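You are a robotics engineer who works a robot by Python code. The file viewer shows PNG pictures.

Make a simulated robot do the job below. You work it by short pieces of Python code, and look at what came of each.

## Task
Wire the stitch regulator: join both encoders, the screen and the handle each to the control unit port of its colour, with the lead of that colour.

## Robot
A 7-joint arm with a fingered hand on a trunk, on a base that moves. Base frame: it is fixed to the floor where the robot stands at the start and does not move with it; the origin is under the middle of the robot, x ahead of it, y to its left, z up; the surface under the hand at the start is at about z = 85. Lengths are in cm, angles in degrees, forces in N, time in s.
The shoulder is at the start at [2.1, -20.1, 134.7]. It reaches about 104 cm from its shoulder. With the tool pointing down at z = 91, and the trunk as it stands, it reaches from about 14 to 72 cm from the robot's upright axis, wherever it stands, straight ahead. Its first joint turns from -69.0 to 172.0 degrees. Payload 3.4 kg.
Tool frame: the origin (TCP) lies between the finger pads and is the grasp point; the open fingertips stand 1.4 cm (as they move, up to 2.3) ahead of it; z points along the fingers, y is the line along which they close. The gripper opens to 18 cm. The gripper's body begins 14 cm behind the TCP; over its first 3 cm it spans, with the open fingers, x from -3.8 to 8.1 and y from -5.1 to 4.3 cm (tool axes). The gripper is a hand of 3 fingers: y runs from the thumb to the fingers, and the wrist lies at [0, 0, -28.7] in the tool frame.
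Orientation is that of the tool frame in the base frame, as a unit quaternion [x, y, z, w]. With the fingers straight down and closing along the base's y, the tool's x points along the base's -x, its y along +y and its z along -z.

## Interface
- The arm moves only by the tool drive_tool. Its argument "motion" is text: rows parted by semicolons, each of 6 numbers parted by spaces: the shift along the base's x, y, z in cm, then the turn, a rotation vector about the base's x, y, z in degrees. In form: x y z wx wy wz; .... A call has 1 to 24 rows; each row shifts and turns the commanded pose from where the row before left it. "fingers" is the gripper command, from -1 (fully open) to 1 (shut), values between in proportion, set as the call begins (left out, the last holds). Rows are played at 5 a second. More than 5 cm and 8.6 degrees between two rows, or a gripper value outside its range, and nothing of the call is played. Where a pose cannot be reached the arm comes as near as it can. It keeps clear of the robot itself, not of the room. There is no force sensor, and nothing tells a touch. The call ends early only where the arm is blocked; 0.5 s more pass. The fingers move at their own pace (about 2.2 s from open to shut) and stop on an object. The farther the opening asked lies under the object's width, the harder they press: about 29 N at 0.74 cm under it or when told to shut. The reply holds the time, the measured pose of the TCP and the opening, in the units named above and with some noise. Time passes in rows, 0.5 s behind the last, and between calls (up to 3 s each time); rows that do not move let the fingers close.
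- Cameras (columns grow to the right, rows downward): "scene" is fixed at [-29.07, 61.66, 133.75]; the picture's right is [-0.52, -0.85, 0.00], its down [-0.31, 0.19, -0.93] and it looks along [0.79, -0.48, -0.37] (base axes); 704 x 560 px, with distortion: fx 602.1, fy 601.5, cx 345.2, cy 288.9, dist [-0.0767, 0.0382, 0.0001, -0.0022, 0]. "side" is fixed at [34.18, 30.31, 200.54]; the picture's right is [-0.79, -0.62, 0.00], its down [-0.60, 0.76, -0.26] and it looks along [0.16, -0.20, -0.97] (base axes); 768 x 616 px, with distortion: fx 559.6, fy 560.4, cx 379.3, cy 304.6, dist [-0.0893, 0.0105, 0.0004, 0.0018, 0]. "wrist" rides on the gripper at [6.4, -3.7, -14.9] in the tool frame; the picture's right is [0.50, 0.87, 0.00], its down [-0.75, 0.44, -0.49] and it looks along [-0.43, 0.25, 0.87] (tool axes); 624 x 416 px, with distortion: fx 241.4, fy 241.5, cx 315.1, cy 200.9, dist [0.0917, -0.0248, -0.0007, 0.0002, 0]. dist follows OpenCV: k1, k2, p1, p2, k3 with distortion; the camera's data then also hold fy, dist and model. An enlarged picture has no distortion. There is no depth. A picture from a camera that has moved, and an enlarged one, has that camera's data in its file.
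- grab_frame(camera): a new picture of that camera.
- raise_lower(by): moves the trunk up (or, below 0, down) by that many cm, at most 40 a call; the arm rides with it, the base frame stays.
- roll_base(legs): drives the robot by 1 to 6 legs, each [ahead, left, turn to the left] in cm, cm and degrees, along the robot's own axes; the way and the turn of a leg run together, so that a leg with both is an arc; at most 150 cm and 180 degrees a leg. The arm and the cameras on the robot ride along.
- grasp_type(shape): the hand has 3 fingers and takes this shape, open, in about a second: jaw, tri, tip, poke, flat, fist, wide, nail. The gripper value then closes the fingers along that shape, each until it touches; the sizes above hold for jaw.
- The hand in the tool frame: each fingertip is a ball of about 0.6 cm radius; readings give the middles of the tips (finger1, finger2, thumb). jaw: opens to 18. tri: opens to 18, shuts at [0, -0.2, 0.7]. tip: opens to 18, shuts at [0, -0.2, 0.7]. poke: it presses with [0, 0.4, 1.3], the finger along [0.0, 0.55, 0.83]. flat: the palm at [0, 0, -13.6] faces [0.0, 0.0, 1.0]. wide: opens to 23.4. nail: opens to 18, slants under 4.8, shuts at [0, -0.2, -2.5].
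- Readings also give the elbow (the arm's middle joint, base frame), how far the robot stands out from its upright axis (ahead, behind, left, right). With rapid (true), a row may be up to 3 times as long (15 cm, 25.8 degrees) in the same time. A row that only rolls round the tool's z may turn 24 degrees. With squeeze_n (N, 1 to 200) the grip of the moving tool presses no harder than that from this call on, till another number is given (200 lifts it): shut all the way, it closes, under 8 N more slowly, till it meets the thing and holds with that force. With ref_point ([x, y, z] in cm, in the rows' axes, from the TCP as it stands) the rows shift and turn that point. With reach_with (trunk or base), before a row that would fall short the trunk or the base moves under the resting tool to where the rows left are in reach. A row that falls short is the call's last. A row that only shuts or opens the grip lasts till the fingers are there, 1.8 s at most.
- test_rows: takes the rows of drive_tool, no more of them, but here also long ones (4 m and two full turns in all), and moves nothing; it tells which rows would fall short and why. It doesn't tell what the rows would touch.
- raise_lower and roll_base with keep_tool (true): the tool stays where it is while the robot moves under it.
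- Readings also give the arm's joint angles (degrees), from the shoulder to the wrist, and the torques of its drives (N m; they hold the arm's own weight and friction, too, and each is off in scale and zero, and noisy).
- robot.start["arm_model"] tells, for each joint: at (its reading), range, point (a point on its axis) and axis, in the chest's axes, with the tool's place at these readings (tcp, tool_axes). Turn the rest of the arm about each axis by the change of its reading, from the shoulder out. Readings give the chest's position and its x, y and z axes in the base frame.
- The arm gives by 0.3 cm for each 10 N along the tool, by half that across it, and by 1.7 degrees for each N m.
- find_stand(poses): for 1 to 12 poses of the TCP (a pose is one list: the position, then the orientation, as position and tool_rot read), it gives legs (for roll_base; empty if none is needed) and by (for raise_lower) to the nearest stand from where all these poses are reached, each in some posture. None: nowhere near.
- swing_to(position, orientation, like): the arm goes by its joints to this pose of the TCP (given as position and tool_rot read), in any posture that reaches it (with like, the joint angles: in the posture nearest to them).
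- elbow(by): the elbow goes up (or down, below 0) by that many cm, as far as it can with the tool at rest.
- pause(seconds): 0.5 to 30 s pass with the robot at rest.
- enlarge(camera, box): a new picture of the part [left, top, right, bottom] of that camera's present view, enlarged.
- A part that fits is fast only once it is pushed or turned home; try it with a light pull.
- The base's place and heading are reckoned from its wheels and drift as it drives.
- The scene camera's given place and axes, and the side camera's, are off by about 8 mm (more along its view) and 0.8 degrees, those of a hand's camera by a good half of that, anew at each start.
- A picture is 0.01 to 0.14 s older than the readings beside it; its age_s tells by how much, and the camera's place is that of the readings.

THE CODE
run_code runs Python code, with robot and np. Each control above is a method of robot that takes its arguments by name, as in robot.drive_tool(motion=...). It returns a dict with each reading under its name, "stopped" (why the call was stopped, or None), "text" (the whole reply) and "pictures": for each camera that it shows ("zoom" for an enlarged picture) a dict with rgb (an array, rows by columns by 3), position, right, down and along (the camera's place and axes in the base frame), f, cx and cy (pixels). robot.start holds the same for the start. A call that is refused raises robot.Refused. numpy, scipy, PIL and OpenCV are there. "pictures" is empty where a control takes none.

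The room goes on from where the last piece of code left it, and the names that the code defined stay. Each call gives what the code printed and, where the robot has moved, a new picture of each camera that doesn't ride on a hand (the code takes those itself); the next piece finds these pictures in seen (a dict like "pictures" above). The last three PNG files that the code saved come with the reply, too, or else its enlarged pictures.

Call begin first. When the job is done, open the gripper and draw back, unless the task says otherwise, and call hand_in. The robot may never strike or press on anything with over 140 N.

Request:
begin()

```text
The code runs in /workdir/runs/start0.
t: 0.0
position: [43.9, -41.0, 116.65]
tool_rot: [0.0, 1.0, 0.0, 0.0]
finger_gap: 17.99
shape: jaw
fingertips: [[8.27, 4.74, 0.67], [-8.32, 4.8, 0.71], [0.1, -9.61, 0.69]]
joint angles: [-18.3, 118.6, 12.8, 101.2, -64.8, 77.9, 106.5]
joint torques: [15.66, 13.18, 9.88, -2.5, 0.57, 0.38, -0.13]
elbow: [10.94, -53.41, 151.75]
trunk travel left (down, up): [-45.3, 9.0]
robot x, y, heading: [-0.24, -0.01, 0.3]
stands out: [53.2, 25.6, 23.8, 62.4]
chest position: [0.35, -0.75, 134.66]
chest axes: [[1.0, 0.0, -0.0063], [0.0, 1.0, 0.0057], [0.0063, -0.0057, 1.0]]
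at 0 s; pictures: scene, side
```

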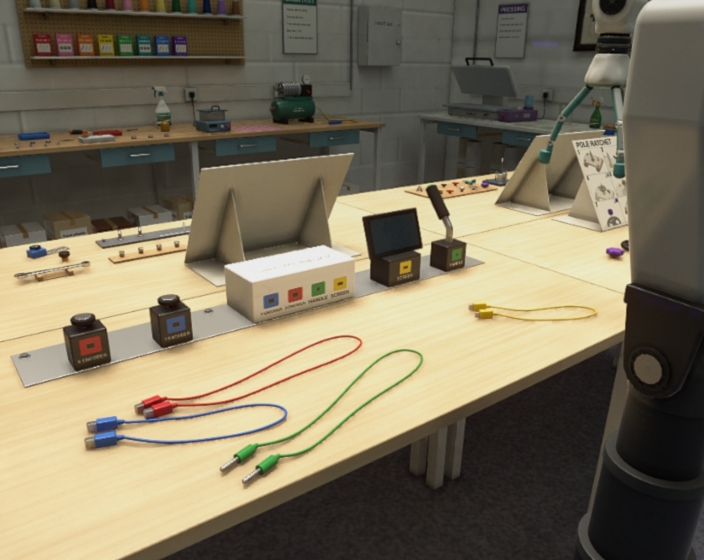

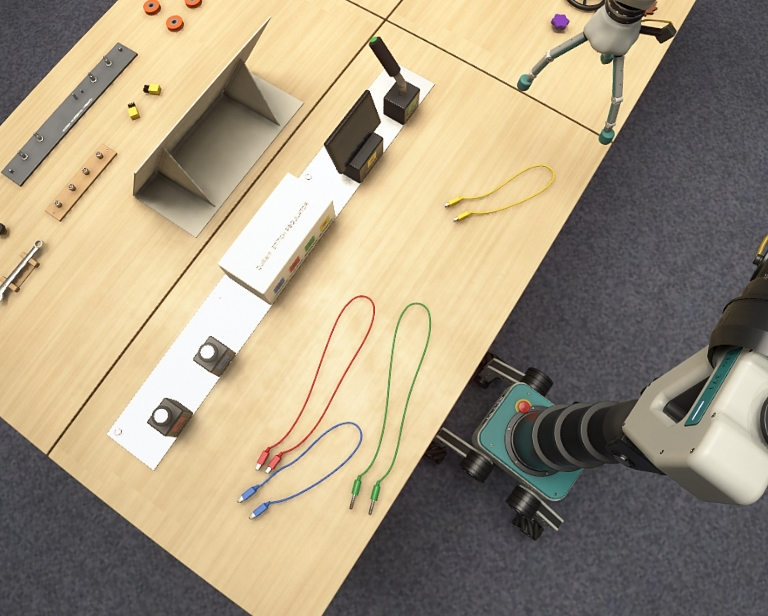

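```python
import numpy as np, json
from PIL import Image
print({k:(v if k not in('pictures',) else list(v)) for k,v in robot.start.items() if k!='text'})
def save(p,name): Image.fromarray(p['rgb']).save(name)
r=robot.enlarge(camera='scene',box=[215,230,375,340]); save(r['pictures']['zoom'],'a.png')
print({k:v for k,v in r['pictures']['zoom'].items() if k!='rgb'}, r['pictures']['zoom']['rgb'].shape)
r=robot.enlarge(camera='scene',box=[50,280,210,380]); save(r['pictures']['zoom'],'b.png')
r=robot.enlarge(camera='scene',box=[350,170,490,300]); save(r['pictures']['zoom'],'c.png')
```

```text
{'stopped': None, 't': 0.0, 'position': [43.9, -41.0, 116.65], 'tool_rot': [0.0, 1.0, 0.0, 0.0], 'finger_gap': 17.99, 'shape': 'jaw', 'fingertips': [[8.27, 4.74, 0.67], [-8.32, 4.8, 0.71], [0.1, -9.61, 0.69]], 'joint angles': [-18.3, 118.6, 12.8, 101.2, -64.8, 77.9, 106.5], 'joint torques': [15.66, 13.18, 9.88, -2.5, 0.57, 0.38, -0.13], 'elbow': [10.94, -53.41, 151.75], 'trunk travel left (down, up)': [-45.3, 9.0], 'robot x, y, heading': [-0.24, -0.01, 0.3], 'stands out': [53.2, 25.6, 23.8, 62.4], 'chest position': [0.35, -0.75, 134.66], 'chest axes': [[1.0, 0.0, -0.0063], [0.0, 1.0, 0.0057], [0.0063, -0.0057, 1.0]], 'pictures': ['scene', 'wrist', 'side'], 'arm_model': {'at': [-18.27, 118.61, 12.84, 101.21, -64.79, 77.85, 106.49], 'range': [[-66.0, 170.0], [-23.0, 147.0], [-147.0, 147.0], [2.0, 144.0], [-164.0, 164.0], [-115.0, 115.0], [-172.0, 172.0]], 'point': [[1.74, -11.83, 0.13], [1.74, -19.32, 0.17], [3.47, -29.43, 5.48], [10.66, -52.66, 17.49], [22.42, -52.24, 16.52], [43.24, -39.27, 11.45], [43.28, -39.33, 5.95]], 'axis': [[0.0, -1.0, 0.0057], [-0.9502, 0.0018, 0.3117], [0.1492, -0.8753, 0.46], [0.0557, 0.4719, 0.8799], [0.9394, 0.2738, -0.2063], [-0.2823, 0.9592, -0.0126], [0.0076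, -0.0109, -0.9999]], 'slides': [False, False, False, False, False, False, False], 'tcp': [43.45, -39.58, -17.27], 'tool_axes': [[-1.0, 0.0014, -0.0076], [0.0015, 0.9999, -0.0109], [0.0076, -0.0109, -0.9999]]}}
{'position': array([-29.07,  61.66, 133.75]), 'right': array([-0.5216, -0.8532,  0.    ]), 'down': array([-0.314 ,  0.192 , -0.9298]), 'along': array([ 0.7933, -0.485 , -0.368 ]), 'f': 2643.0, 'cx': 573.0, 'cy': 298.9, 'age_s': 0.044} (563, 704, 3)
at 0 s; pictures: a.png, b.png, c.png
```

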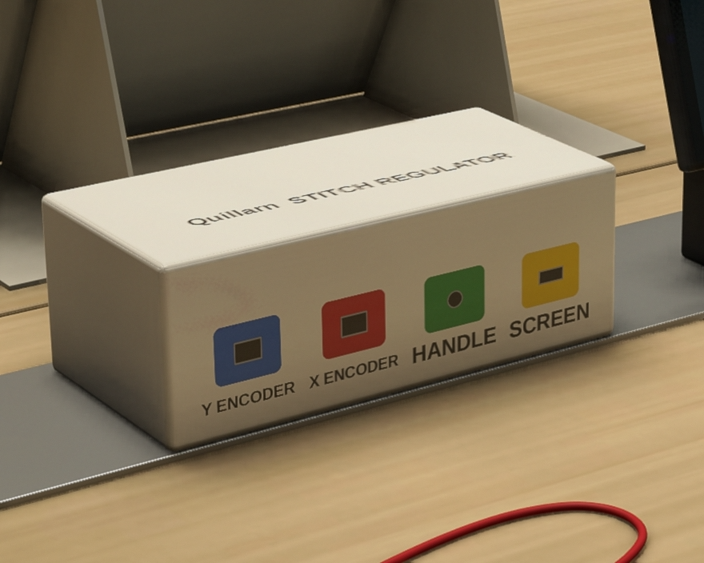

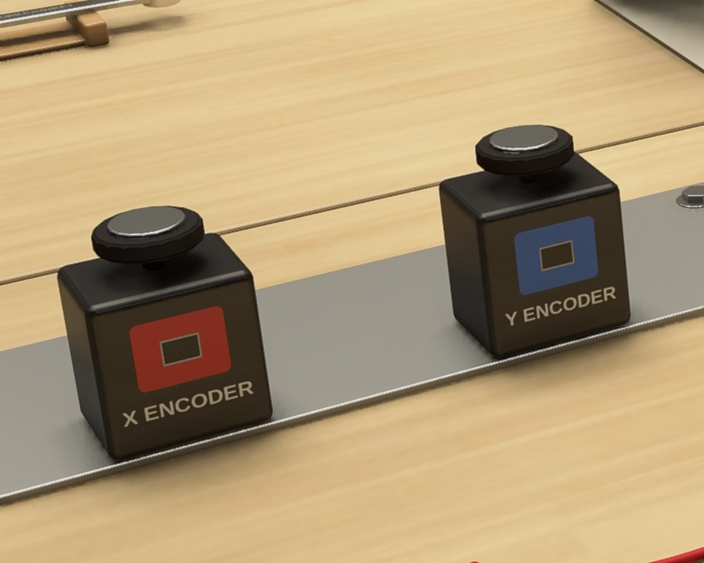

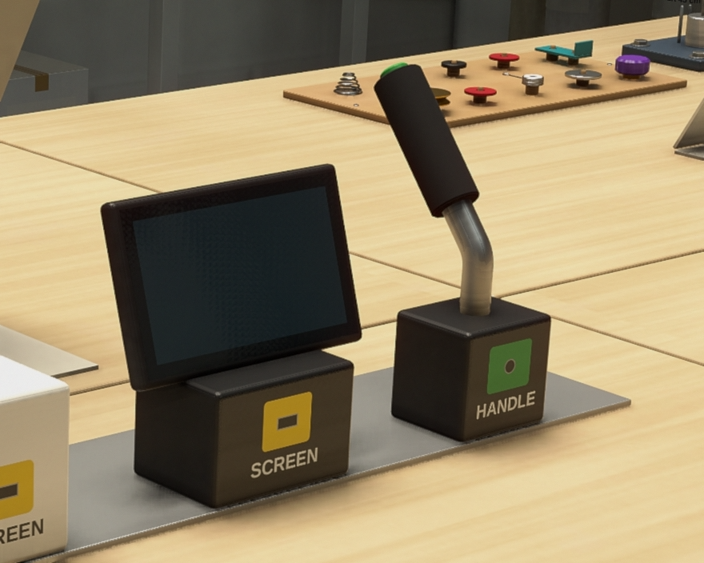

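```python
r=robot.enlarge(camera='scene',box=[70,380,200,470]); save(r['pictures']['zoom'],'a.png')
r=robot.enlarge(camera='scene',box=[200,420,310,500]); save(r['pictures']['zoom'],'b.png')
r=robot.enlarge(camera='scene',box=[450,270,560,350]); save(r['pictures']['zoom'],'c.png')
```

```text
at 0 s; pictures: a.png, b.png, c.png
```

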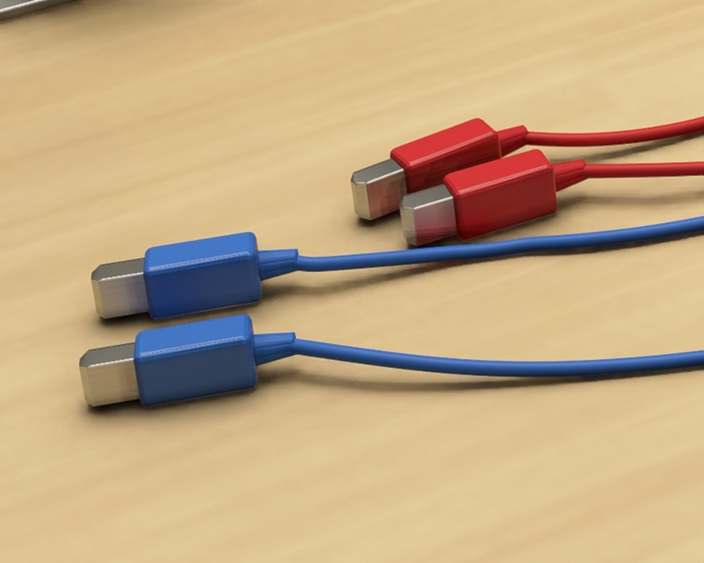

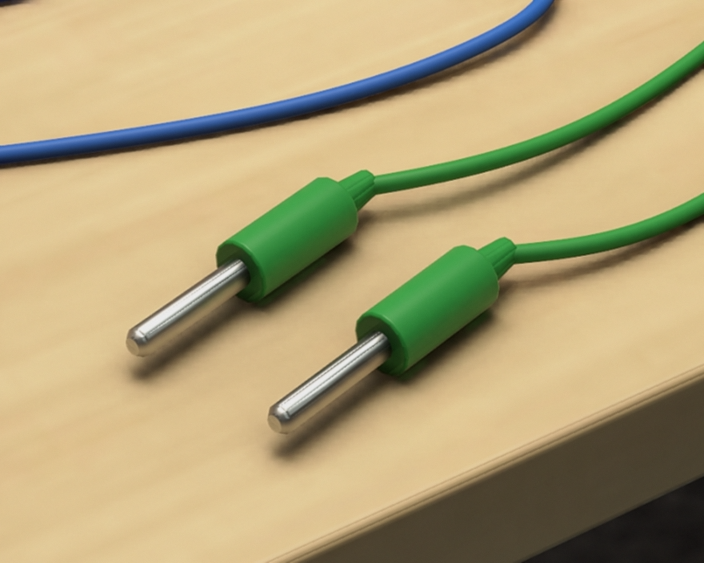

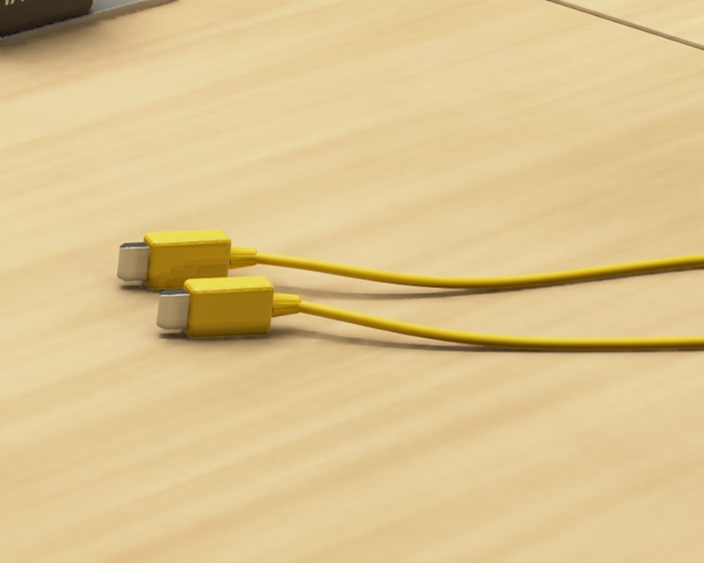

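```python
r=robot.enlarge(camera='side',box=[210,420,400,540]); save(r['pictures']['zoom'],'a.png')
r=robot.enlarge(camera='side',box=[425,150,565,250]); save(r['pictures']['zoom'],'b.png')
r=robot.grab_frame(camera='wrist'); save(r['pictures']['wrist'],'c.png'); print({k:v for k,v in r['pictures']['wrist'].items() if k!='rgb'})
print({k:v for k,v in robot.start['pictures']['side'].items() if k!='rgb'})
```

```text
{'position': array([ 37.62, -44.79, 131.34]), 'right': array([-0.4988,  0.8666,  0.0014]), 'down': array([0.7547, 0.4336, 0.4922]), 'along': array([ 0.426 ,  0.2467, -0.8704]), 'f': 241.4, 'cx': 315.1, 'cy': 200.9, 'fy': 241.5, 'dist': array([ 0.0917, -0.0248, -0.0007,  0.0002,  0.    ]), 'model': 'radial', 'age_s': 0.047}
{'position': array([ 34.18,  30.31, 200.54]), 'right': array([-0.7866, -0.6175,  0.    ]), 'down': array([-0.5964,  0.7596, -0.2594]), 'along': array([ 0.1602, -0.204 , -0.9658]), 'f': 559.6, 'cx': 379.3, 'cy': 304.6, 'fy': 560.4, 'dist': array([-0.0893,  0.0105,  0.0004,  0.0018,  0.    ]), 'model': 'radial', 'age_s': 0.034}
at 0 s; pictures: a.png, b.png, c.png
```

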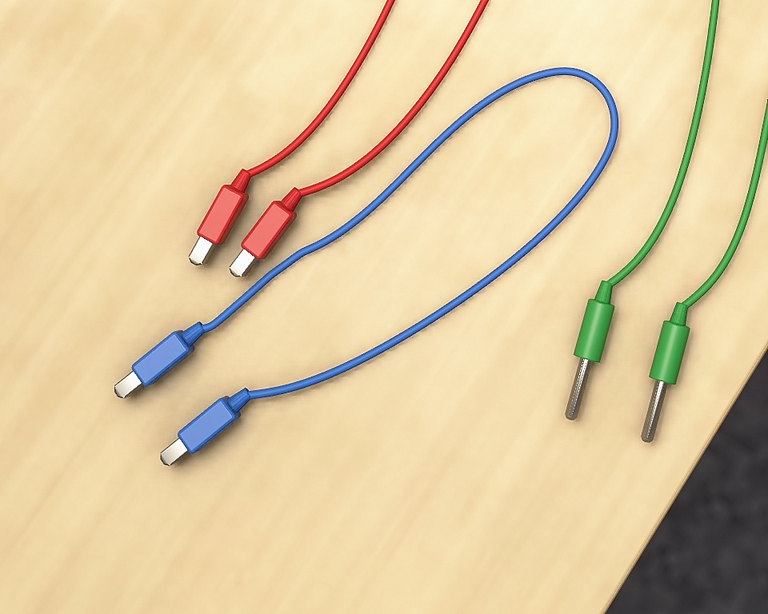

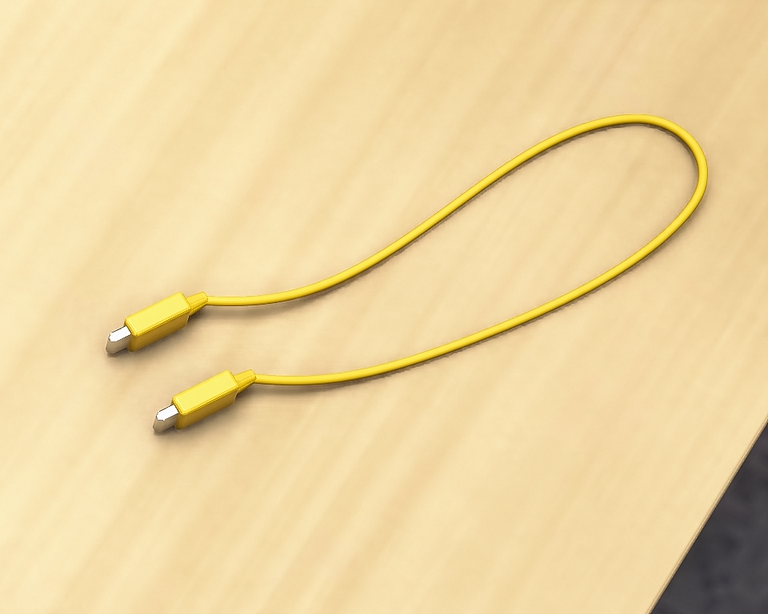

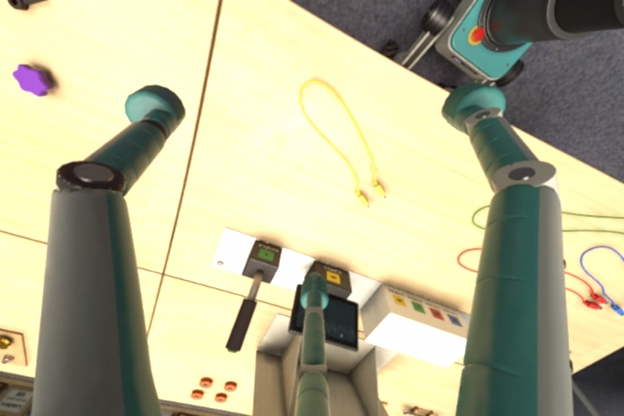

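```python
import cv2
from scipy.spatial.transform import Rotation as Rot
np.set_printoptions(precision=3,suppress=True)
def ray(p,u,v):
    f=p['f']; fy=p.get('fy',f)
    if 'dist' in p and p['dist'] is not None:
        K=np.array([[f,0,p['cx']],[0,fy,p['cy']],[0,0,1]])
        x,y=cv2.undistortPoints(np.array([[[u,v]]],float),K,np.array(p['dist'],float))[0,0]
    else: x,y=(u-p['cx'])/f,(v-p['cy'])/fy
    d=x*np.array(p['right'])+y*np.array(p['down'])+np.array(p['along'])
    return np.array(p['position'],float),d/np.linalg.norm(d)
def onz(p,u,v,z):
    o,d=ray(p,u,v); return o+d*(z-o[2])/d[2]
def onplane(p,u,v,p0,n):
    o,d=ray(p,u,v); return o+d*np.dot(np.array(p0)-o,n)/np.dot(d,n)
def tri(rays):
    A=np.zeros((3,3));b=np.zeros(3)
    for o,d in rays:
        M=np.eye(3)-np.outer(d,d);A+=M;b+=M@o
    X=np.linalg.solve(A,b)
    return X,[round(float(np.linalg.norm(np.cross(X-o,d))),3) for o,d in rays]
def proj(p,X):
    X=np.array(X,float)-p['position']; z=X@p['along']; x=X@p['right']/z; y=X@p['down']/z
    if 'dist' in p:
        k1,k2,p1,p2,k3=p['dist']; r2=x*x+y*y; s=1+k1*r2+k2*r2*r2
        x,y=x*s+2*p1*x*y+p2*(r2+2*x*x), y*s+p1*(r2+2*y*y)+2*p2*x*y
    return np.array([p['cx']+p['f']*x,p['cy']+p.get('fy',p['f'])*y])
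SC=robot.start['pictures']['scene']; SD=robot.start['pictures']['side']; W0=r['pictures']['wrist']
pts={'cu_blue':((271,300),(279,287)),'cu_red':((295,294),(295,264)),'cu_green':((318,289),(310,243)),'cu_yel':((340,284),(325,223)),
'plateFL':((24,386),(155,469)),'plateBL':((11,356),(108,433)),'plateFR':((484,262),(434,85)),
'cuTopFL':((253,285),(270,304)),'encXtop':((83,318),(161,415)),'encYtop':((168,299),(208,351)),
'blue1':((107,424),(250,493)),'blue2':((106,439),(261,510)),'red1':((152,402),(264,456)),'red2':((163,408),(276,461)),'g1':((246,452),(357,487)),'g2':((268,464),(375,492)),'y1':((479,306),(454,202)),'y2':((486,314),(463,215))}
for k,(a,b) in pts.items():
    print(k,*tri([ray(SC,*a),ray(SD,*b)]))
```

```text
cu_blue [71.94  16.79  88.026] [0.229, 0.229]
cu_red [72.742 10.91  87.796] [0.388, 0.388]
cu_green [73.403  5.206 87.496] [0.392, 0.392]
cu_yel [73.886 -0.435 87.326] [0.39, 0.39]
plateFL [68.297 61.98  84.032] [0.626, 0.626]
plateBL [81.164 63.079 83.915] [0.586, 0.586]
plateFR [ 77.992 -46.713  82.861] [0.392, 0.392]
cuTopFL [69.441 21.29  92.941] [0.334, 0.334]
encXtop [71.9   51.305 92.2  ] [0.338, 0.338]
encYtop [73.224 36.291 91.974] [0.442, 0.442]
blue1 [49.86  52.792 84.453] [0.411, 0.411]
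blue2 [45.972 53.766 84.625] [0.327, 0.327]
red1 [52.397 45.584 84.448] [0.483, 0.483]
red2 [49.817 44.711 84.525] [0.397, 0.397]
g1 [33.835 38.328 84.4  ] [0.24, 0.24]
g2 [30.39  36.811 84.126] [0.171, 0.171]
y1 [ 55.311 -23.549  83.848] [0.391, 0.391]
y2 [ 51.864 -22.317  83.592] [0.403, 0.403]
at 0 s; pictures: none, as the robot has not moved
```

```python
import time,datetime
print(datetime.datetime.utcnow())
Z='0 0 0 0 0 0'
ims=[]
for sh in ['jaw','tri','tip','nail']:
    r=robot.grasp_type(shape=sh)
    for g in [0.5,0.7,0.85,1.0]:
        r=robot.drive_tool(motion=Z,fingers=g)
        print(sh,g,r['finger_gap'],r['fingertips'],r['t'])
        if g==0.85:
            w=robot.grab_frame(camera='wrist')['pictures']['wrist']['rgb']
            s=robot.enlarge(camera='scene',box=[540,40,660,200])['pictures']['zoom']['rgb']
            ims.append((w,s))
Image.fromarray(np.vstack([np.hstack([ims[0][0],ims[1][0]]),np.hstack([ims[2][0],ims[3][0]])])).save('a.png')
Image.fromarray(np.vstack([np.hstack([ims[0][1],ims[1][1]]),np.hstack([ims[2][1],ims[3][1]])])).save('b.png')
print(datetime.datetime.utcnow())
```

```text
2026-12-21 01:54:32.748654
jaw 0.5 4.43 [[2.52, 1.42, 0.67], [-2.5, 1.38, 0.71], [0.02, -2.87, 0.68]] 4.2
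jaw 0.7 2.71 [[1.72, 1.01, 0.71], [-1.73, 1.03, 0.66], [0.03, -2.06, 0.66]] 5.6
jaw 0.85 1.2 [[1.11, 0.54, 0.71], [-1.14, 0.62, 0.7], [-0.08, -1.25, 0.8]] 6.8
jaw 1.0 0.0 [[0.31, 0.43, 0.67], [-0.32, 0.4, 0.72], [0.0, -0.07, 0.54]] 8.0
tri 0.5 4.38 [[2.4, 1.41, 0.69], [-2.4, 1.5, 0.67], [0.03, -2.78, 0.73]] 11.5
tri 0.7 2.51 [[1.52, 0.77, 0.6], [-1.47, 0.85, 0.58], [-0.02, -1.77, 0.7]] 12.5
tri 0.85 1.14 [[1.0, 0.57, 0.75], [-0.95, 0.65, 0.68], [-0.01, -1.21, 0.73]] 13.5
tri 1.0 0.0 [[0.44, 0.35, 0.66], [-0.42, 0.25, 0.72], [-0.03, -0.35, 0.52]] 14.5
tip 0.5 4.49 [[2.38, 1.55, 0.71], [-2.53, 1.32, 0.74], [0.01, -2.83, 0.72]] 18.2
tip 0.7 2.61 [[1.71, 0.98, 0.7], [-1.68, 0.94, 0.73], [0.02, -1.97, 0.77]] 19.3
tip 0.85 1.35 [[0.95, 0.7, 0.63], [-1.12, 0.68, 0.77], [0.04, -1.36, 0.72]] 20.3
tip 1.0 0.02 [[0.54, 0.28, 0.71], [-0.46, 0.3, 0.82], [0.05, -0.42, 0.64]] 21.5
nail 0.5 4.48 [[2.54, 1.38, -2.63], [-2.55, 1.32, -2.35], [-0.05, -2.86, -2.51]] 24.9
nail 0.7 2.65 [[1.7, 0.94, -2.52], [-1.67, 1.03, -2.51], [-0.02, -1.97, -2.5]] 26.0
nail 0.85 1.26 [[1.13, 0.63, -2.47], [-1.05, 0.61, -2.47], [-0.04, -1.27, -2.51]] 27.1
nail 1.0 0.02 [[0.35, 0.33, -2.59], [-0.38, 0.32, -2.67], [0.01, -0.29, -2.6]] 28.3
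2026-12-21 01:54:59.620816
at 28 s; pictures: scene, side, a.png, b.png
```

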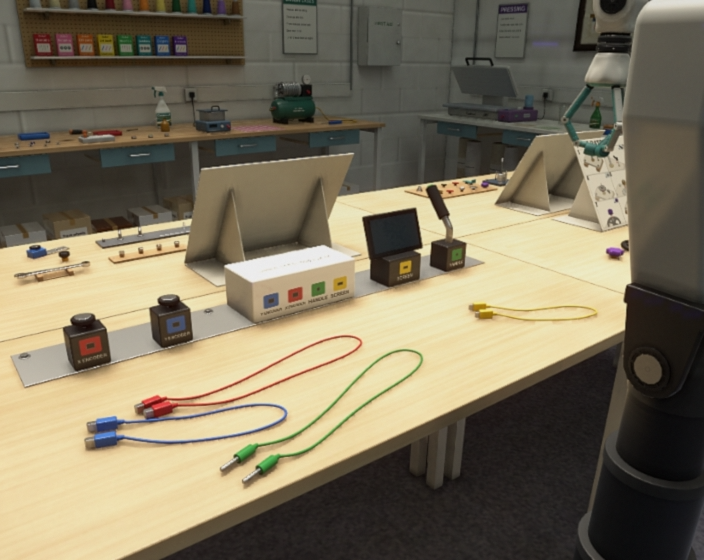

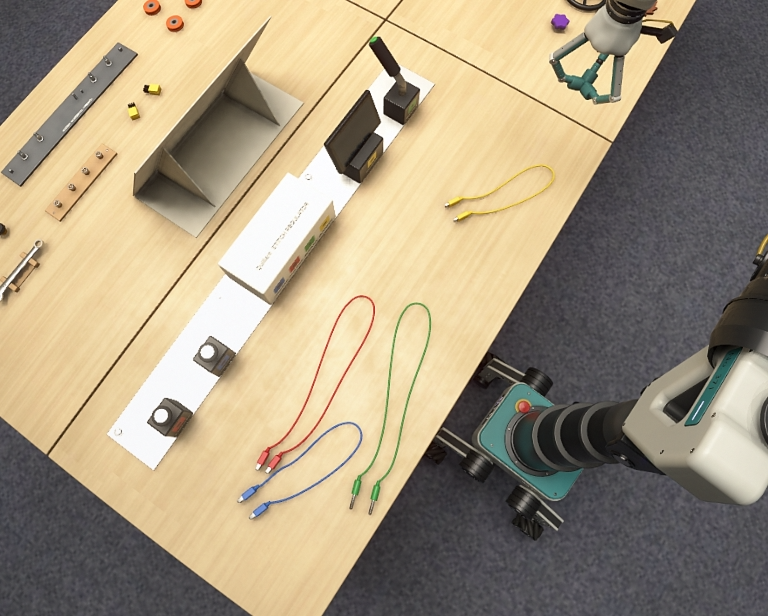

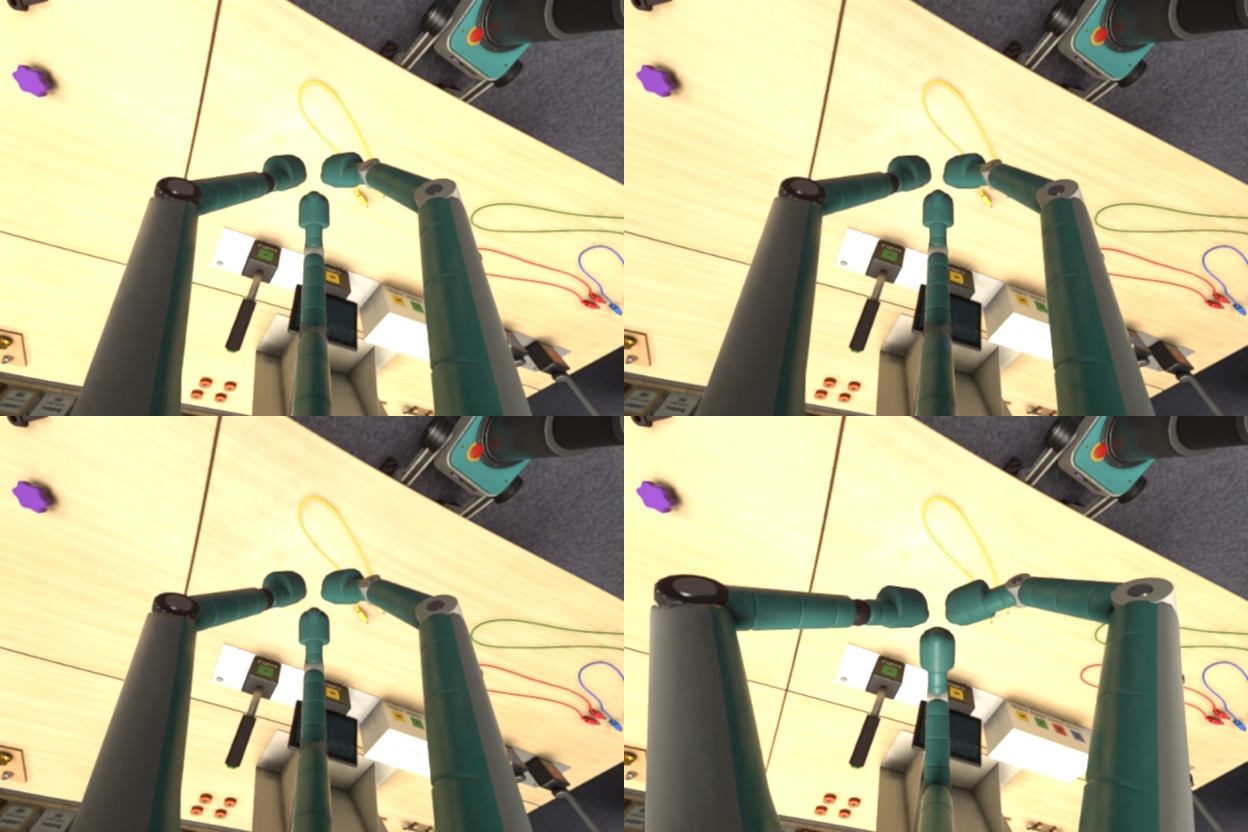

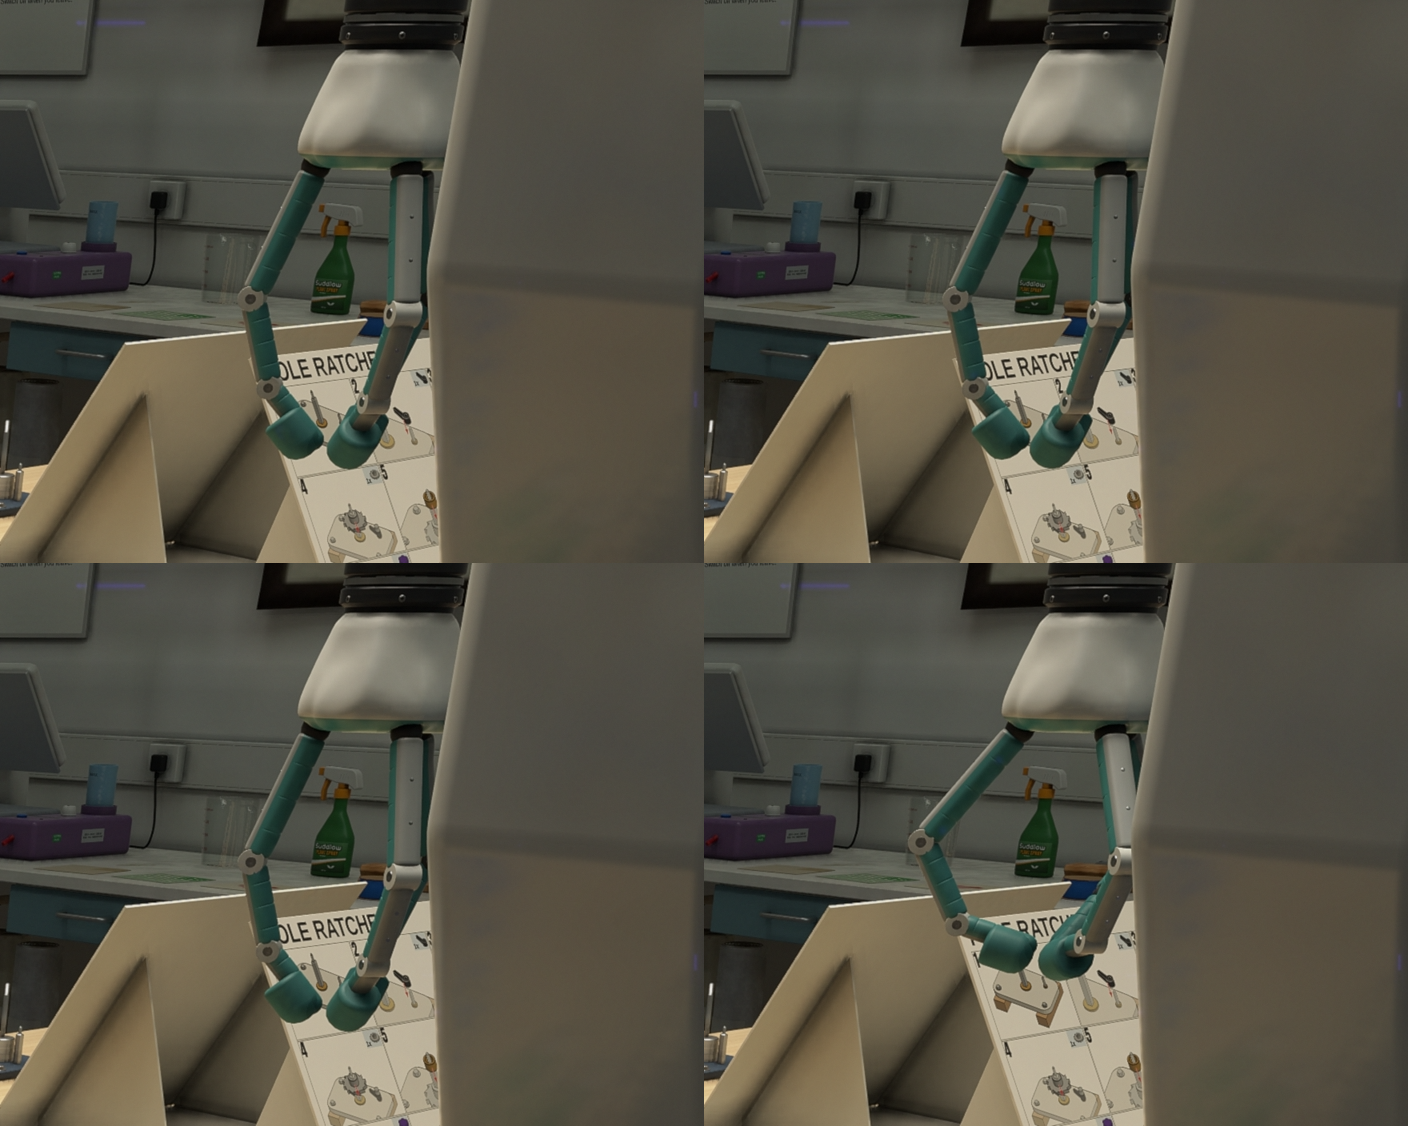

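```python
ST={}
def upd(r):
    ST['r']=r; ST['p']=np.array(r['position'],float); ST['R']=Rot.from_quat(r['tool_rot']); return r
def brief(r=None):
    r=r or ST['r']
    print('t',r['t'],'pos',r['position'],'rot',np.round(r['tool_rot'],4).tolist(),'gap',r['finger_gap'],'tips',r['fingertips'],'J',r['joint angles'],'stopped',r['stopped'])
R0=Rot.from_quat([0,1,0,0])
def ori(yaw=0,tilt=0,roll=0,spin=0):
    # spin about tool z first, then tilt (fingers toward +x), roll about x, yaw about base z
    return Rot.from_euler('z',yaw,degrees=True)*Rot.from_euler('x',roll,degrees=True)*Rot.from_euler('y',-tilt,degrees=True)*Rot.from_euler('z',spin,degrees=True)*R0
CMD={'p':None,'R':None}
def sync():
    CMD['p']=ST['p'].copy(); CMD['R']=ST['R']
def rows_to(p,R,step=3.0,astep=7.0,p0=None,Rs=None):
    p0=CMD['p'] if p0 is None else p0; Rs=CMD['R'] if Rs is None else Rs
    d=np.array(p,float)-p0; w=(R*Rs.inv()).as_rotvec(degrees=True)
    n=int(max(1,np.ceil(np.linalg.norm(d)/step),np.ceil(np.linalg.norm(w)/astep)))
    return [np.r_[d,w]/n]*n
def fmt(rows): return '; '.join(' '.join('%.4f'%x for x in r) for r in rows)
def go(p=None,R=None,step=3.0,astep=7.0,quiet=False,**kw):
    p=CMD['p'] if p is None else np.array(p,float); R=CMD['R'] if R is None else R
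    rows=rows_to(p,R,step,astep)
    for i in range(0,len(rows),24):
        r=upd(robot.drive_tool(motion=fmt(rows[i:i+24]),**kw))
        if r['stopped']:
            print('STOPPED',r['stopped']); print(r['text']); sync(); return r
    CMD['p']=p.copy(); CMD['R']=R
    e=ST['p']-p; ea=(ST['R']*R.inv()).as_rotvec(degrees=True)
    if not quiet or np.linalg.norm(e)>0.5: print('at',ST['p'],'err',e,ea,'gap',r['finger_gap'])
    return r
def test(p,R,p0=None,Rs=None):
    rows=rows_to(p,R,1000,1000,p0,Rs); return robot.test_rows(motion=fmt(rows))['text']
def grip(g,n=1,**kw):
    r=upd(robot.drive_tool(motion='; '.join([Z]*n),fingers=g,**kw)); print('gap',r['finger_gap'],'tips',r['fingertips'],'pos',r['position']); return r
def zoom(cam,c,w,name=None):
    W,H={'scene':(704,560),'side':(768,616),'wrist':(624,416)}[cam]; h=w*H/W
    x0=min(max(c[0]-w/2,0),W-w); y0=min(max(c[1]-h/2,0),H-h)
    p=robot.enlarge(camera=cam,box=[int(round(x0)),int(round(y0)),int(round(x0+w)),int(round(y0+h))])['pictures']['zoom']
    if name: save(p,name)
    return p
def wrist(name=None):
    p=robot.grab_frame(camera='wrist')['pictures']['wrist']
    if name: save(p,name)
    return p
r=upd(robot.grasp_type(shape='jaw')); sync(); brief()
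print(test([40,5,105],ori(spin=-30)))
print([ (k,onz(SD,*v,84.3)) for k,v in {'edge1':(612,142),'edge2':(323,615),'edge3':(470,385)}.items()])
```

```text
t 29.2 pos [43.92, -41.02, 116.5] rot [0.0, 1.0, 0.001, -0.001] gap 17.97 tips [[8.24, 4.79, 0.8], [-8.12, 4.75, 0.82], [-0.02, -9.51, 0.86]] J [-18.0, 118.5, 12.8, 101.4, -64.7, 78.1, 106.6] stopped None
would fall short: row 1 (row 1: joint 2, 7 at its end (1 is at the shoulder); short by 15.3 cm and 10.0 degrees; another posture of the arm reaches the last pose; with reach_with the robot looks for a place from which the rows are in reach)
fingertips at the last pose, as now bent (base frame): [[35.2, 13.5, 104.3], [49.4, 5.3, 104.3], [35.1, -3.0, 104.4]]
[('edge1', array([ 34.592, -60.144,  84.3  ])), ('edge2', array([23.966, 60.936, 84.3  ])), ('edge3', array([27.978,  7.71 , 84.3  ]))]
at 29 s; pictures: scene, side
```

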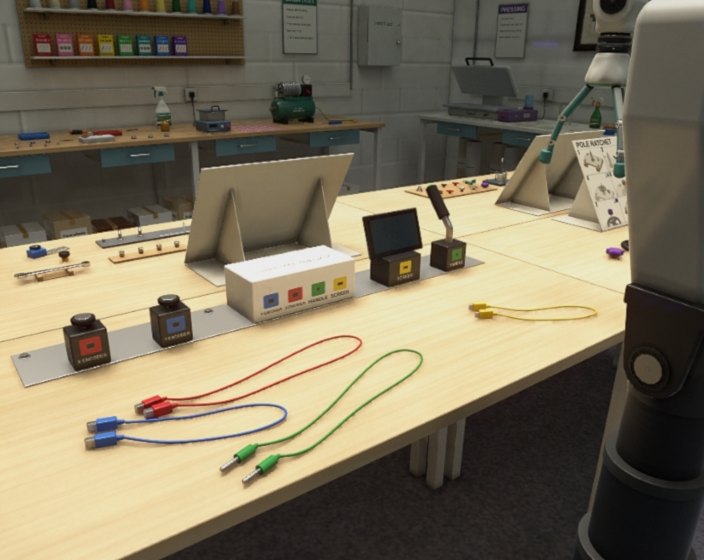

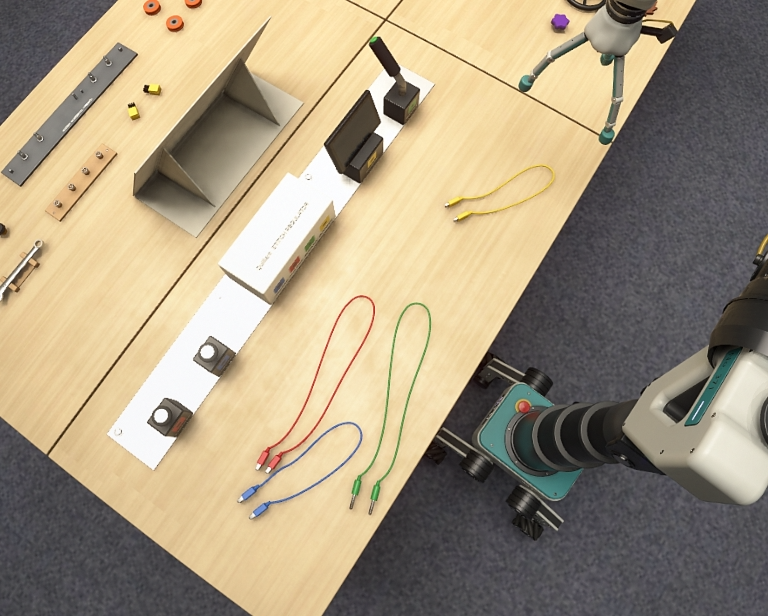

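```python
from scipy.optimize import least_squares
AM=robot.start['arm_model']; AT=np.array(AM['at']); RG=np.array(AM['range']); PT=np.array(AM['point']); AX=np.array(AM['axis']); AX/=np.linalg.norm(AX,axis=1)[:,None]
TA=Rot.from_matrix(np.array(AM['tool_axes']).T).as_matrix()
def chest(r=None):
    r=r or ST['r']; return np.array(r['chest position']),np.array(r['chest axes']).T
def rodr(a,t):
    K=np.array([[0,-a[2],a[1]],[a[2],0,-a[0]],[-a[1],a[0],0]]); return np.eye(3)+np.sin(t)*K+(1-np.cos(t))*K@K
def fk(q,ch=None,full=False):
    cp,cR=ch or chest(); R=np.eye(3); t=np.zeros(3); P=[]
    for i in range(7):
        P.append(cp+cR@(R@PT[i]+t))
        Ri=rodr(AX[i],np.radians(q[i]-AT[i])); t=t+R@(PT[i]-Ri@PT[i]); R=R@Ri
    p=cp+cR@(R@np.array(AM['tcp'])+t); Rt=cR@R@TA
    return (p,Rt,np.array(P)) if full else (p,Rt)
def ik(p,R,q0=None,ch=None,wmid=0.02):
    q0=np.array(ST['r']['joint angles'] if q0 is None else q0,float); Rm=R.as_matrix(); mid=RG.mean(1); half=(RG[:,1]-RG[:,0])/2
    def f(q):
        pp,RR=fk(q,ch); return np.r_[pp-p,Rot.from_matrix(RR@Rm.T).as_rotvec()*40,wmid*10*((q-mid)/half)**3]
    s=least_squares(f,np.clip(q0,RG[:,0]+1,RG[:,1]-1),bounds=(RG[:,0],RG[:,1]),max_nfev=60)
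    return s.x,np.linalg.norm(s.fun[:6])
print(fk(ST['r']['joint angles']),ST['p'])
print(ST['r']['text'])
for p,o in [([50,-5,100],(0,0,0,0)),([53,-23,86],(0,0,0,0)),([53,-23,86],(0,0,0,90)),([53,-23,86],(0,0,0,-90)),([53,-23,86],(0,0,0,180)),([72,0,89],(5,40,0,0)),([72,0,89],(5,40,0,180)),([72,0,89],(5,40,0,90)),([72,0,89],(5,40,0,-90))]:
    q,e=ik(np.array(p),ori(*o)); print(p,o,np.round(q),round(e,2),fk(q,full=True)[2][3].round())
```

```text
(array([ 43.512, -40.13 , 116.989]), array([[-1.   ,  0.002, -0.001],
       [ 0.002,  1.   , -0.003],
       [ 0.001, -0.003, -1.   ]])) [ 43.92 -41.02 116.5 ]
t: 29.2
position: [43.92, -41.02, 116.5]
tool_rot: [0.0, 1.0, 0.001, -0.001]
finger_gap: 17.97
shape: jaw
fingertips: [[8.24, 4.79, 0.8], [-8.12, 4.75, 0.82], [-0.02, -9.51, 0.86]]
joint angles: [-18.0, 118.5, 12.8, 101.4, -64.7, 78.1, 106.6]
joint torques: [15.32, 13.33, 9.94, -2.55, 0.65, 0.37, -0.12]
elbow: [10.91, -53.81, 151.72]
trunk travel left (down, up): [-45.3, 9.0]
robot x, y, heading: [-0.24, -0.01, 0.3]
stands out: [53.0, 25.6, 23.8, 62.4]
chest position: [0.34, -0.75, 134.66]
chest axes: [[1.0, 0.0, -0.0063], [0.0, 1.0, 0.0057], [0.0063, -0.0057, 1.0]]
[50, -5, 100] (0, 0, 0, 0) [-66. 147.  51. 102. -73.  58. 148.] 4.97 [ 34. -39. 146.]
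[53, -23, 86] (0, 0, 0, 0) [-66. 147.  19.  93. -59.  34. 121.] 3.92 [ 33. -40. 145.]
[53, -23, 86] (0, 0, 0, 90) [-66. 147.  19.  93. -59.  34.  31.] 3.92 [ 33. -40. 145.]
[53, -23, 86] (0, 0, 0, -90) [-66. 147.   6.  92. -24.  23. 172.] 8.21 [ 33. -41. 145.]
[53, -23, 86] (0, 0, 0, 180) [-66. 147.  25. 112.  92. -34. 157.] 2.91 [ 33. -40. 145.]
[72, 0, 89] (5, 40, 0, 0) [ -66.  147.   43.  101. -120.   30.  172.] 17.94 [ 34. -39. 146.]
[72, 0, 89] (5, 40, 0, 180) [-66. 147.  39. 109.  60. -30. 172.] 19.68 [ 34. -39. 146.]
[72, 0, 89] (5, 40, 0, 90) [ -66.  147.   43.  102. -124.   31.   86.] 17.92 [ 34. -39. 146.]
[72, 0, 89] (5, 40, 0, -90) [-66. 147.  29. 115.  24. -33. 119.] 17.26 [ 34. -40. 145.]
at 29 s; pictures: none, as the robot has not moved
```

```python
rng=np.random.default_rng(0)
def margin(q): return np.min(np.minimum(q-RG[:,0],RG[:,1]-q))
def ikall(p,R,ch=None,n=14):
    out=[]
    for i in range(n):
        q0=RG[:,0]+(RG[:,1]-RG[:,0])*rng.uniform(.15,.85,7)
        q,e=ik(np.array(p,float),R,q0,ch)
        if e<0.3 and not any(np.abs(q-o).max()<20 for o in out): out.append(q)
    out.sort(key=lambda q:-margin(q)); return out
t0=time.time()
for p,o in [([50,-5,100],(0,0,0,0)),([53,-23,86],(0,0,0,0)),([53,-23,86],(0,0,0,180)),([72,0,89],(5,40,0,0)),([72,0,89],(5,40,0,180)),([74,-21,89],(5,40,0,0)),([74,-21,89],(5,40,0,180))]:
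    print(p,o)
    for q in ikall(p,ori(*o)): print('   ',np.round(q),round(margin(q)),fk(q,full=True)[2][3].round())
print(time.time()-t0)
```

```text
[50, -5, 100] (0, 0, 0, 0)
    [  91.   33. -101.  116.   86.  -81.   -7.] 28 [ 36. -39. 135.]
    [  92.   31. -102.   94.  -89.   79.  152.] 20 [ 37. -37. 135.]
[53, -23, 86] (0, 0, 0, 0)
    [  70.   48.  -90.   85. -102.   74.  128.] 41 [ 28. -47. 125.]
    [ 66.  50. -90. 107.  70. -77. -31.] 37 [ 27. -47. 124.]
    [ 27. -19.  32. 102. 148. 114.  53.] 1 [ 21.  -9. 103.]
[53, -23, 86] (0, 0, 0, 180)
    [  72.   48.  -92.   85. -101.   73.  -52.] 42 [ 29. -47. 126.]
    [ 47.  46. -64. 106.  60. -91. 143.] 24 [ 24. -46. 116.]
[72, 0, 89] (5, 40, 0, 0)
    [ 59.  22. -89.  88.  21. -64. -13.] 45 [ 34. -32. 116.]
    [ 37.  12. -56.  85.   6. -72. -39.] 35 [ 27. -25. 105.]
    [  62.   22.  -76.   78. -149.   62.  148.] 15 [ 35. -32. 118.]
    [ 22. -21.   6.  87. 164.  68.  80.] 0 [ 19.  -7. 102.]
[72, 0, 89] (5, 40, 0, 180)
    [ 35.   9. -51.  85.   3. -72. 137.] 32 [ 25. -24. 104.]
    [  78.   20. -102.   76. -138.   53.  -17.] 26 [ 38. -30. 126.]
    [  22.  -21.    6.   87.  164.   68. -100.] 0 [ 19.  -7. 102.]
[74, -21, 89] (5, 40, 0, 0)
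    [ 41.  38. -59.  92.  24. -58. -42.] 52 [ 24. -41. 111.]
    [ 56.  44. -84.  92.  28. -50. -26.] 52 [ 27. -44. 118.]
    [  55.   42.  -66.   79. -137.   50.  126.] 27 [ 28. -44. 118.]
[74, -21, 89] (5, 40, 0, 180)
    [ 26.  16. -24.  89.  12. -68. 110.] 39 [ 21. -30. 102.]
    [  69.   44.  -87.   78. -132.   43.  -44.] 32 [ 30. -44. 124.]
    [  54.   42.  -64.   79. -138.   50.  -55.] 26 [ 27. -44. 118.]
    [  92.   37. -139.   91.   23.  -31. -165.] 7 [ 34. -42. 133.]
    [101. -20. 145.  77. -55. -30.  -8.] 2 [ 39.  -9. 139.]
17.472723722457886
at 29 s; pictures: none, as the robot has not moved
```

```python
q,e=ik(np.array([48,-25,110]),ori(),[66,50,-90,107,70,-77,-31]); print(q,e,fk(q,full=True)[2].round())
r=upd(robot.swing_to(position=[48,-25,110],orientation=ori().as_quat().tolist(),like=q.tolist())); sync(); print(r['text'])
print(fk(r['joint angles'])[0])
w=wrist('a.png')
```

```text
[102.782  60.988 -98.006 124.426  96.671 -89.047 -27.032] 0.0007971880821458684 [[  2. -13. 135.]
 [  2. -20. 135.]
 [  8. -30. 136.]
 [ 23. -52. 139.]
 [ 31. -44. 139.]
 [ 48. -25. 139.]
 [ 48. -25. 133.]]
t: 34.5
position: [48.04, -24.94, 110.18]
tool_rot: [-0.001, 1.0, 0.001, 0.0]
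finger_gap: 17.97
shape: jaw
fingertips: [[8.37, 4.72, 0.75], [-8.34, 4.8, 0.7], [0.08, -9.56, 0.63]]
joint angles: [99.7, 60.9, -94.0, 125.4, 95.8, -90.9, -25.8]
joint torques: [19.42, -4.39, 10.48, -0.11, -0.91, 0.25, -0.12]
elbow: [23.52, -52.17, 137.92]
trunk travel left (down, up): [-45.3, 9.0]
robot x, y, heading: [-0.24, -0.01, 0.3]
stands out: [57.3, 25.5, 23.8, 59.8]
chest position: [0.39, -0.6, 134.87]
chest axes: [[1.0, 0.0001, -0.0065], [0.0, 1.0, 0.0048], [0.0065, -0.0048, 1.0]]
[ 47.756 -24.347 110.438]
at 35 s; pictures: scene, side, a.png
```

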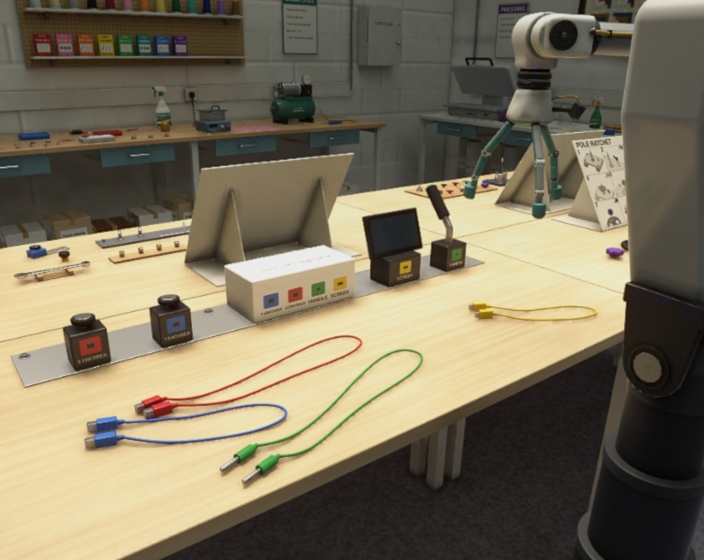

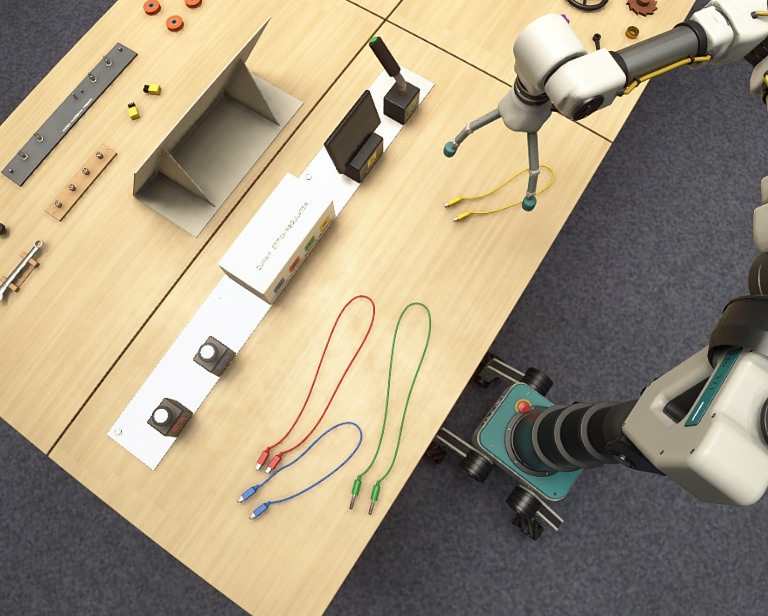

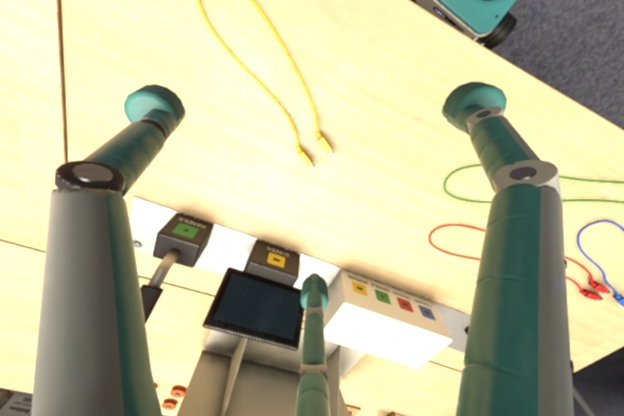

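```python
go([52,-23,94],ori())
w=wrist('a.png')
c=proj(w,[53.5,-23,85]); print(c)
zoom('wrist',c,156,'b.png')
zoom('scene',(500,270),160,'c.png')
```

```text
at [ 51.88 -22.9   93.67] err [-0.12  0.1  -0.33] [0.    0.115 0.115] gap 17.97
[308.785 162.369]
at 36 s; pictures: scene, side, a.png, b.png, c.png
```

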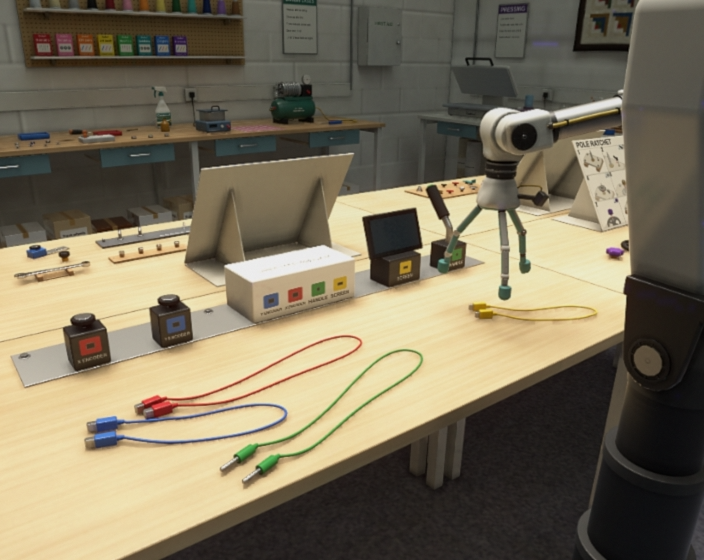

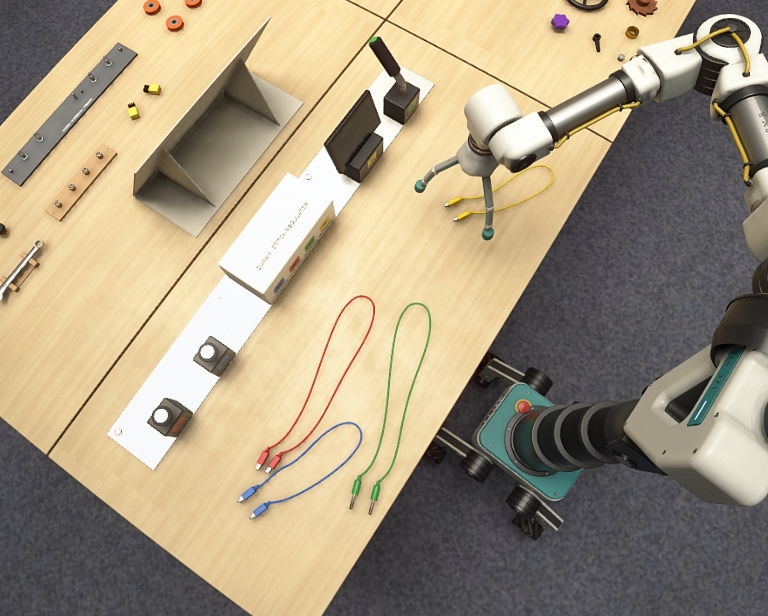

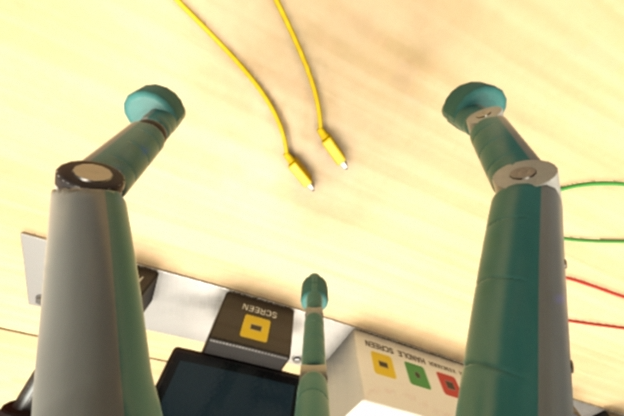

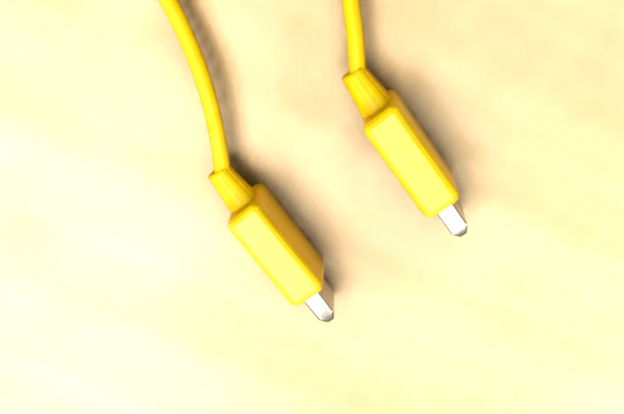

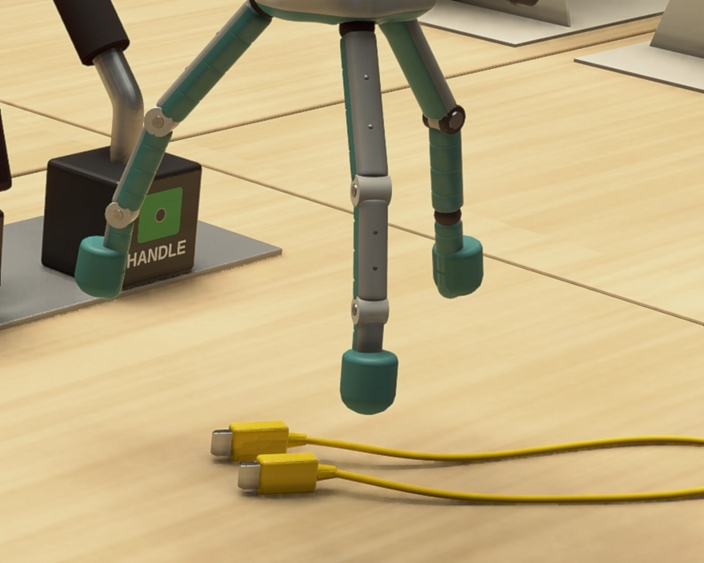

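```python
PORT={'cu_blue':np.array([72.0,16.6,88.8]),'cu_red':np.array([72.5,10.8,88.8]),'cu_green':np.array([73.0,5.1,88.8]),'cu_yel':np.array([73.5,-0.6,88.8])}
for k,uv in {'screen':(405,267),'handle':(457,255),'encY':(176,325),'encX':(90,346)}.items():
    PORT[k]=onz(SC,*uv,88.0); print(k,PORT[k])
print(tri([ray(w,256,327),ray(SC,405,267),ray(SD,372,160)]), tri([ray(w,383,364),ray(W0,399,300)]),tri([ray(w,256,327),ray(W0,333,277)]))
go([55,-10,97],ori(5,35))
w=wrist('a.png'); brief()
```

```text
screen [ 74.023 -17.333  88.   ]
handle [ 74.471 -33.342  88.   ]
encY [70.352 36.562 88.   ]
encX [69.637 51.544 88.   ]
(array([ 75.175, -18.488,  88.043]), [0.561, 0.617, 0.476]) (array([72.34 , -0.514, 89.614]), [0.077, 0.077]) (array([ 74.19 , -18.727,  89.394]), [0.034, 0.034])
at [55.06 -9.9  97.09] err [0.06 0.1  0.09] [ 0.154 -0.05  -0.146] gap 17.97
t 38.1 pos [55.06, -9.9, 97.09] rot [-0.04, 0.953, 0.014, 0.301] gap 17.97 tips [[8.37, 4.72, 0.75], [-8.34, 4.8, 0.7], [0.08, -9.56, 0.63]] J [74.0, 46.7, -105.4, 130.9, 27.1, -76.4, 2.1] stopped None
at 38 s; pictures: scene, side, a.png
```

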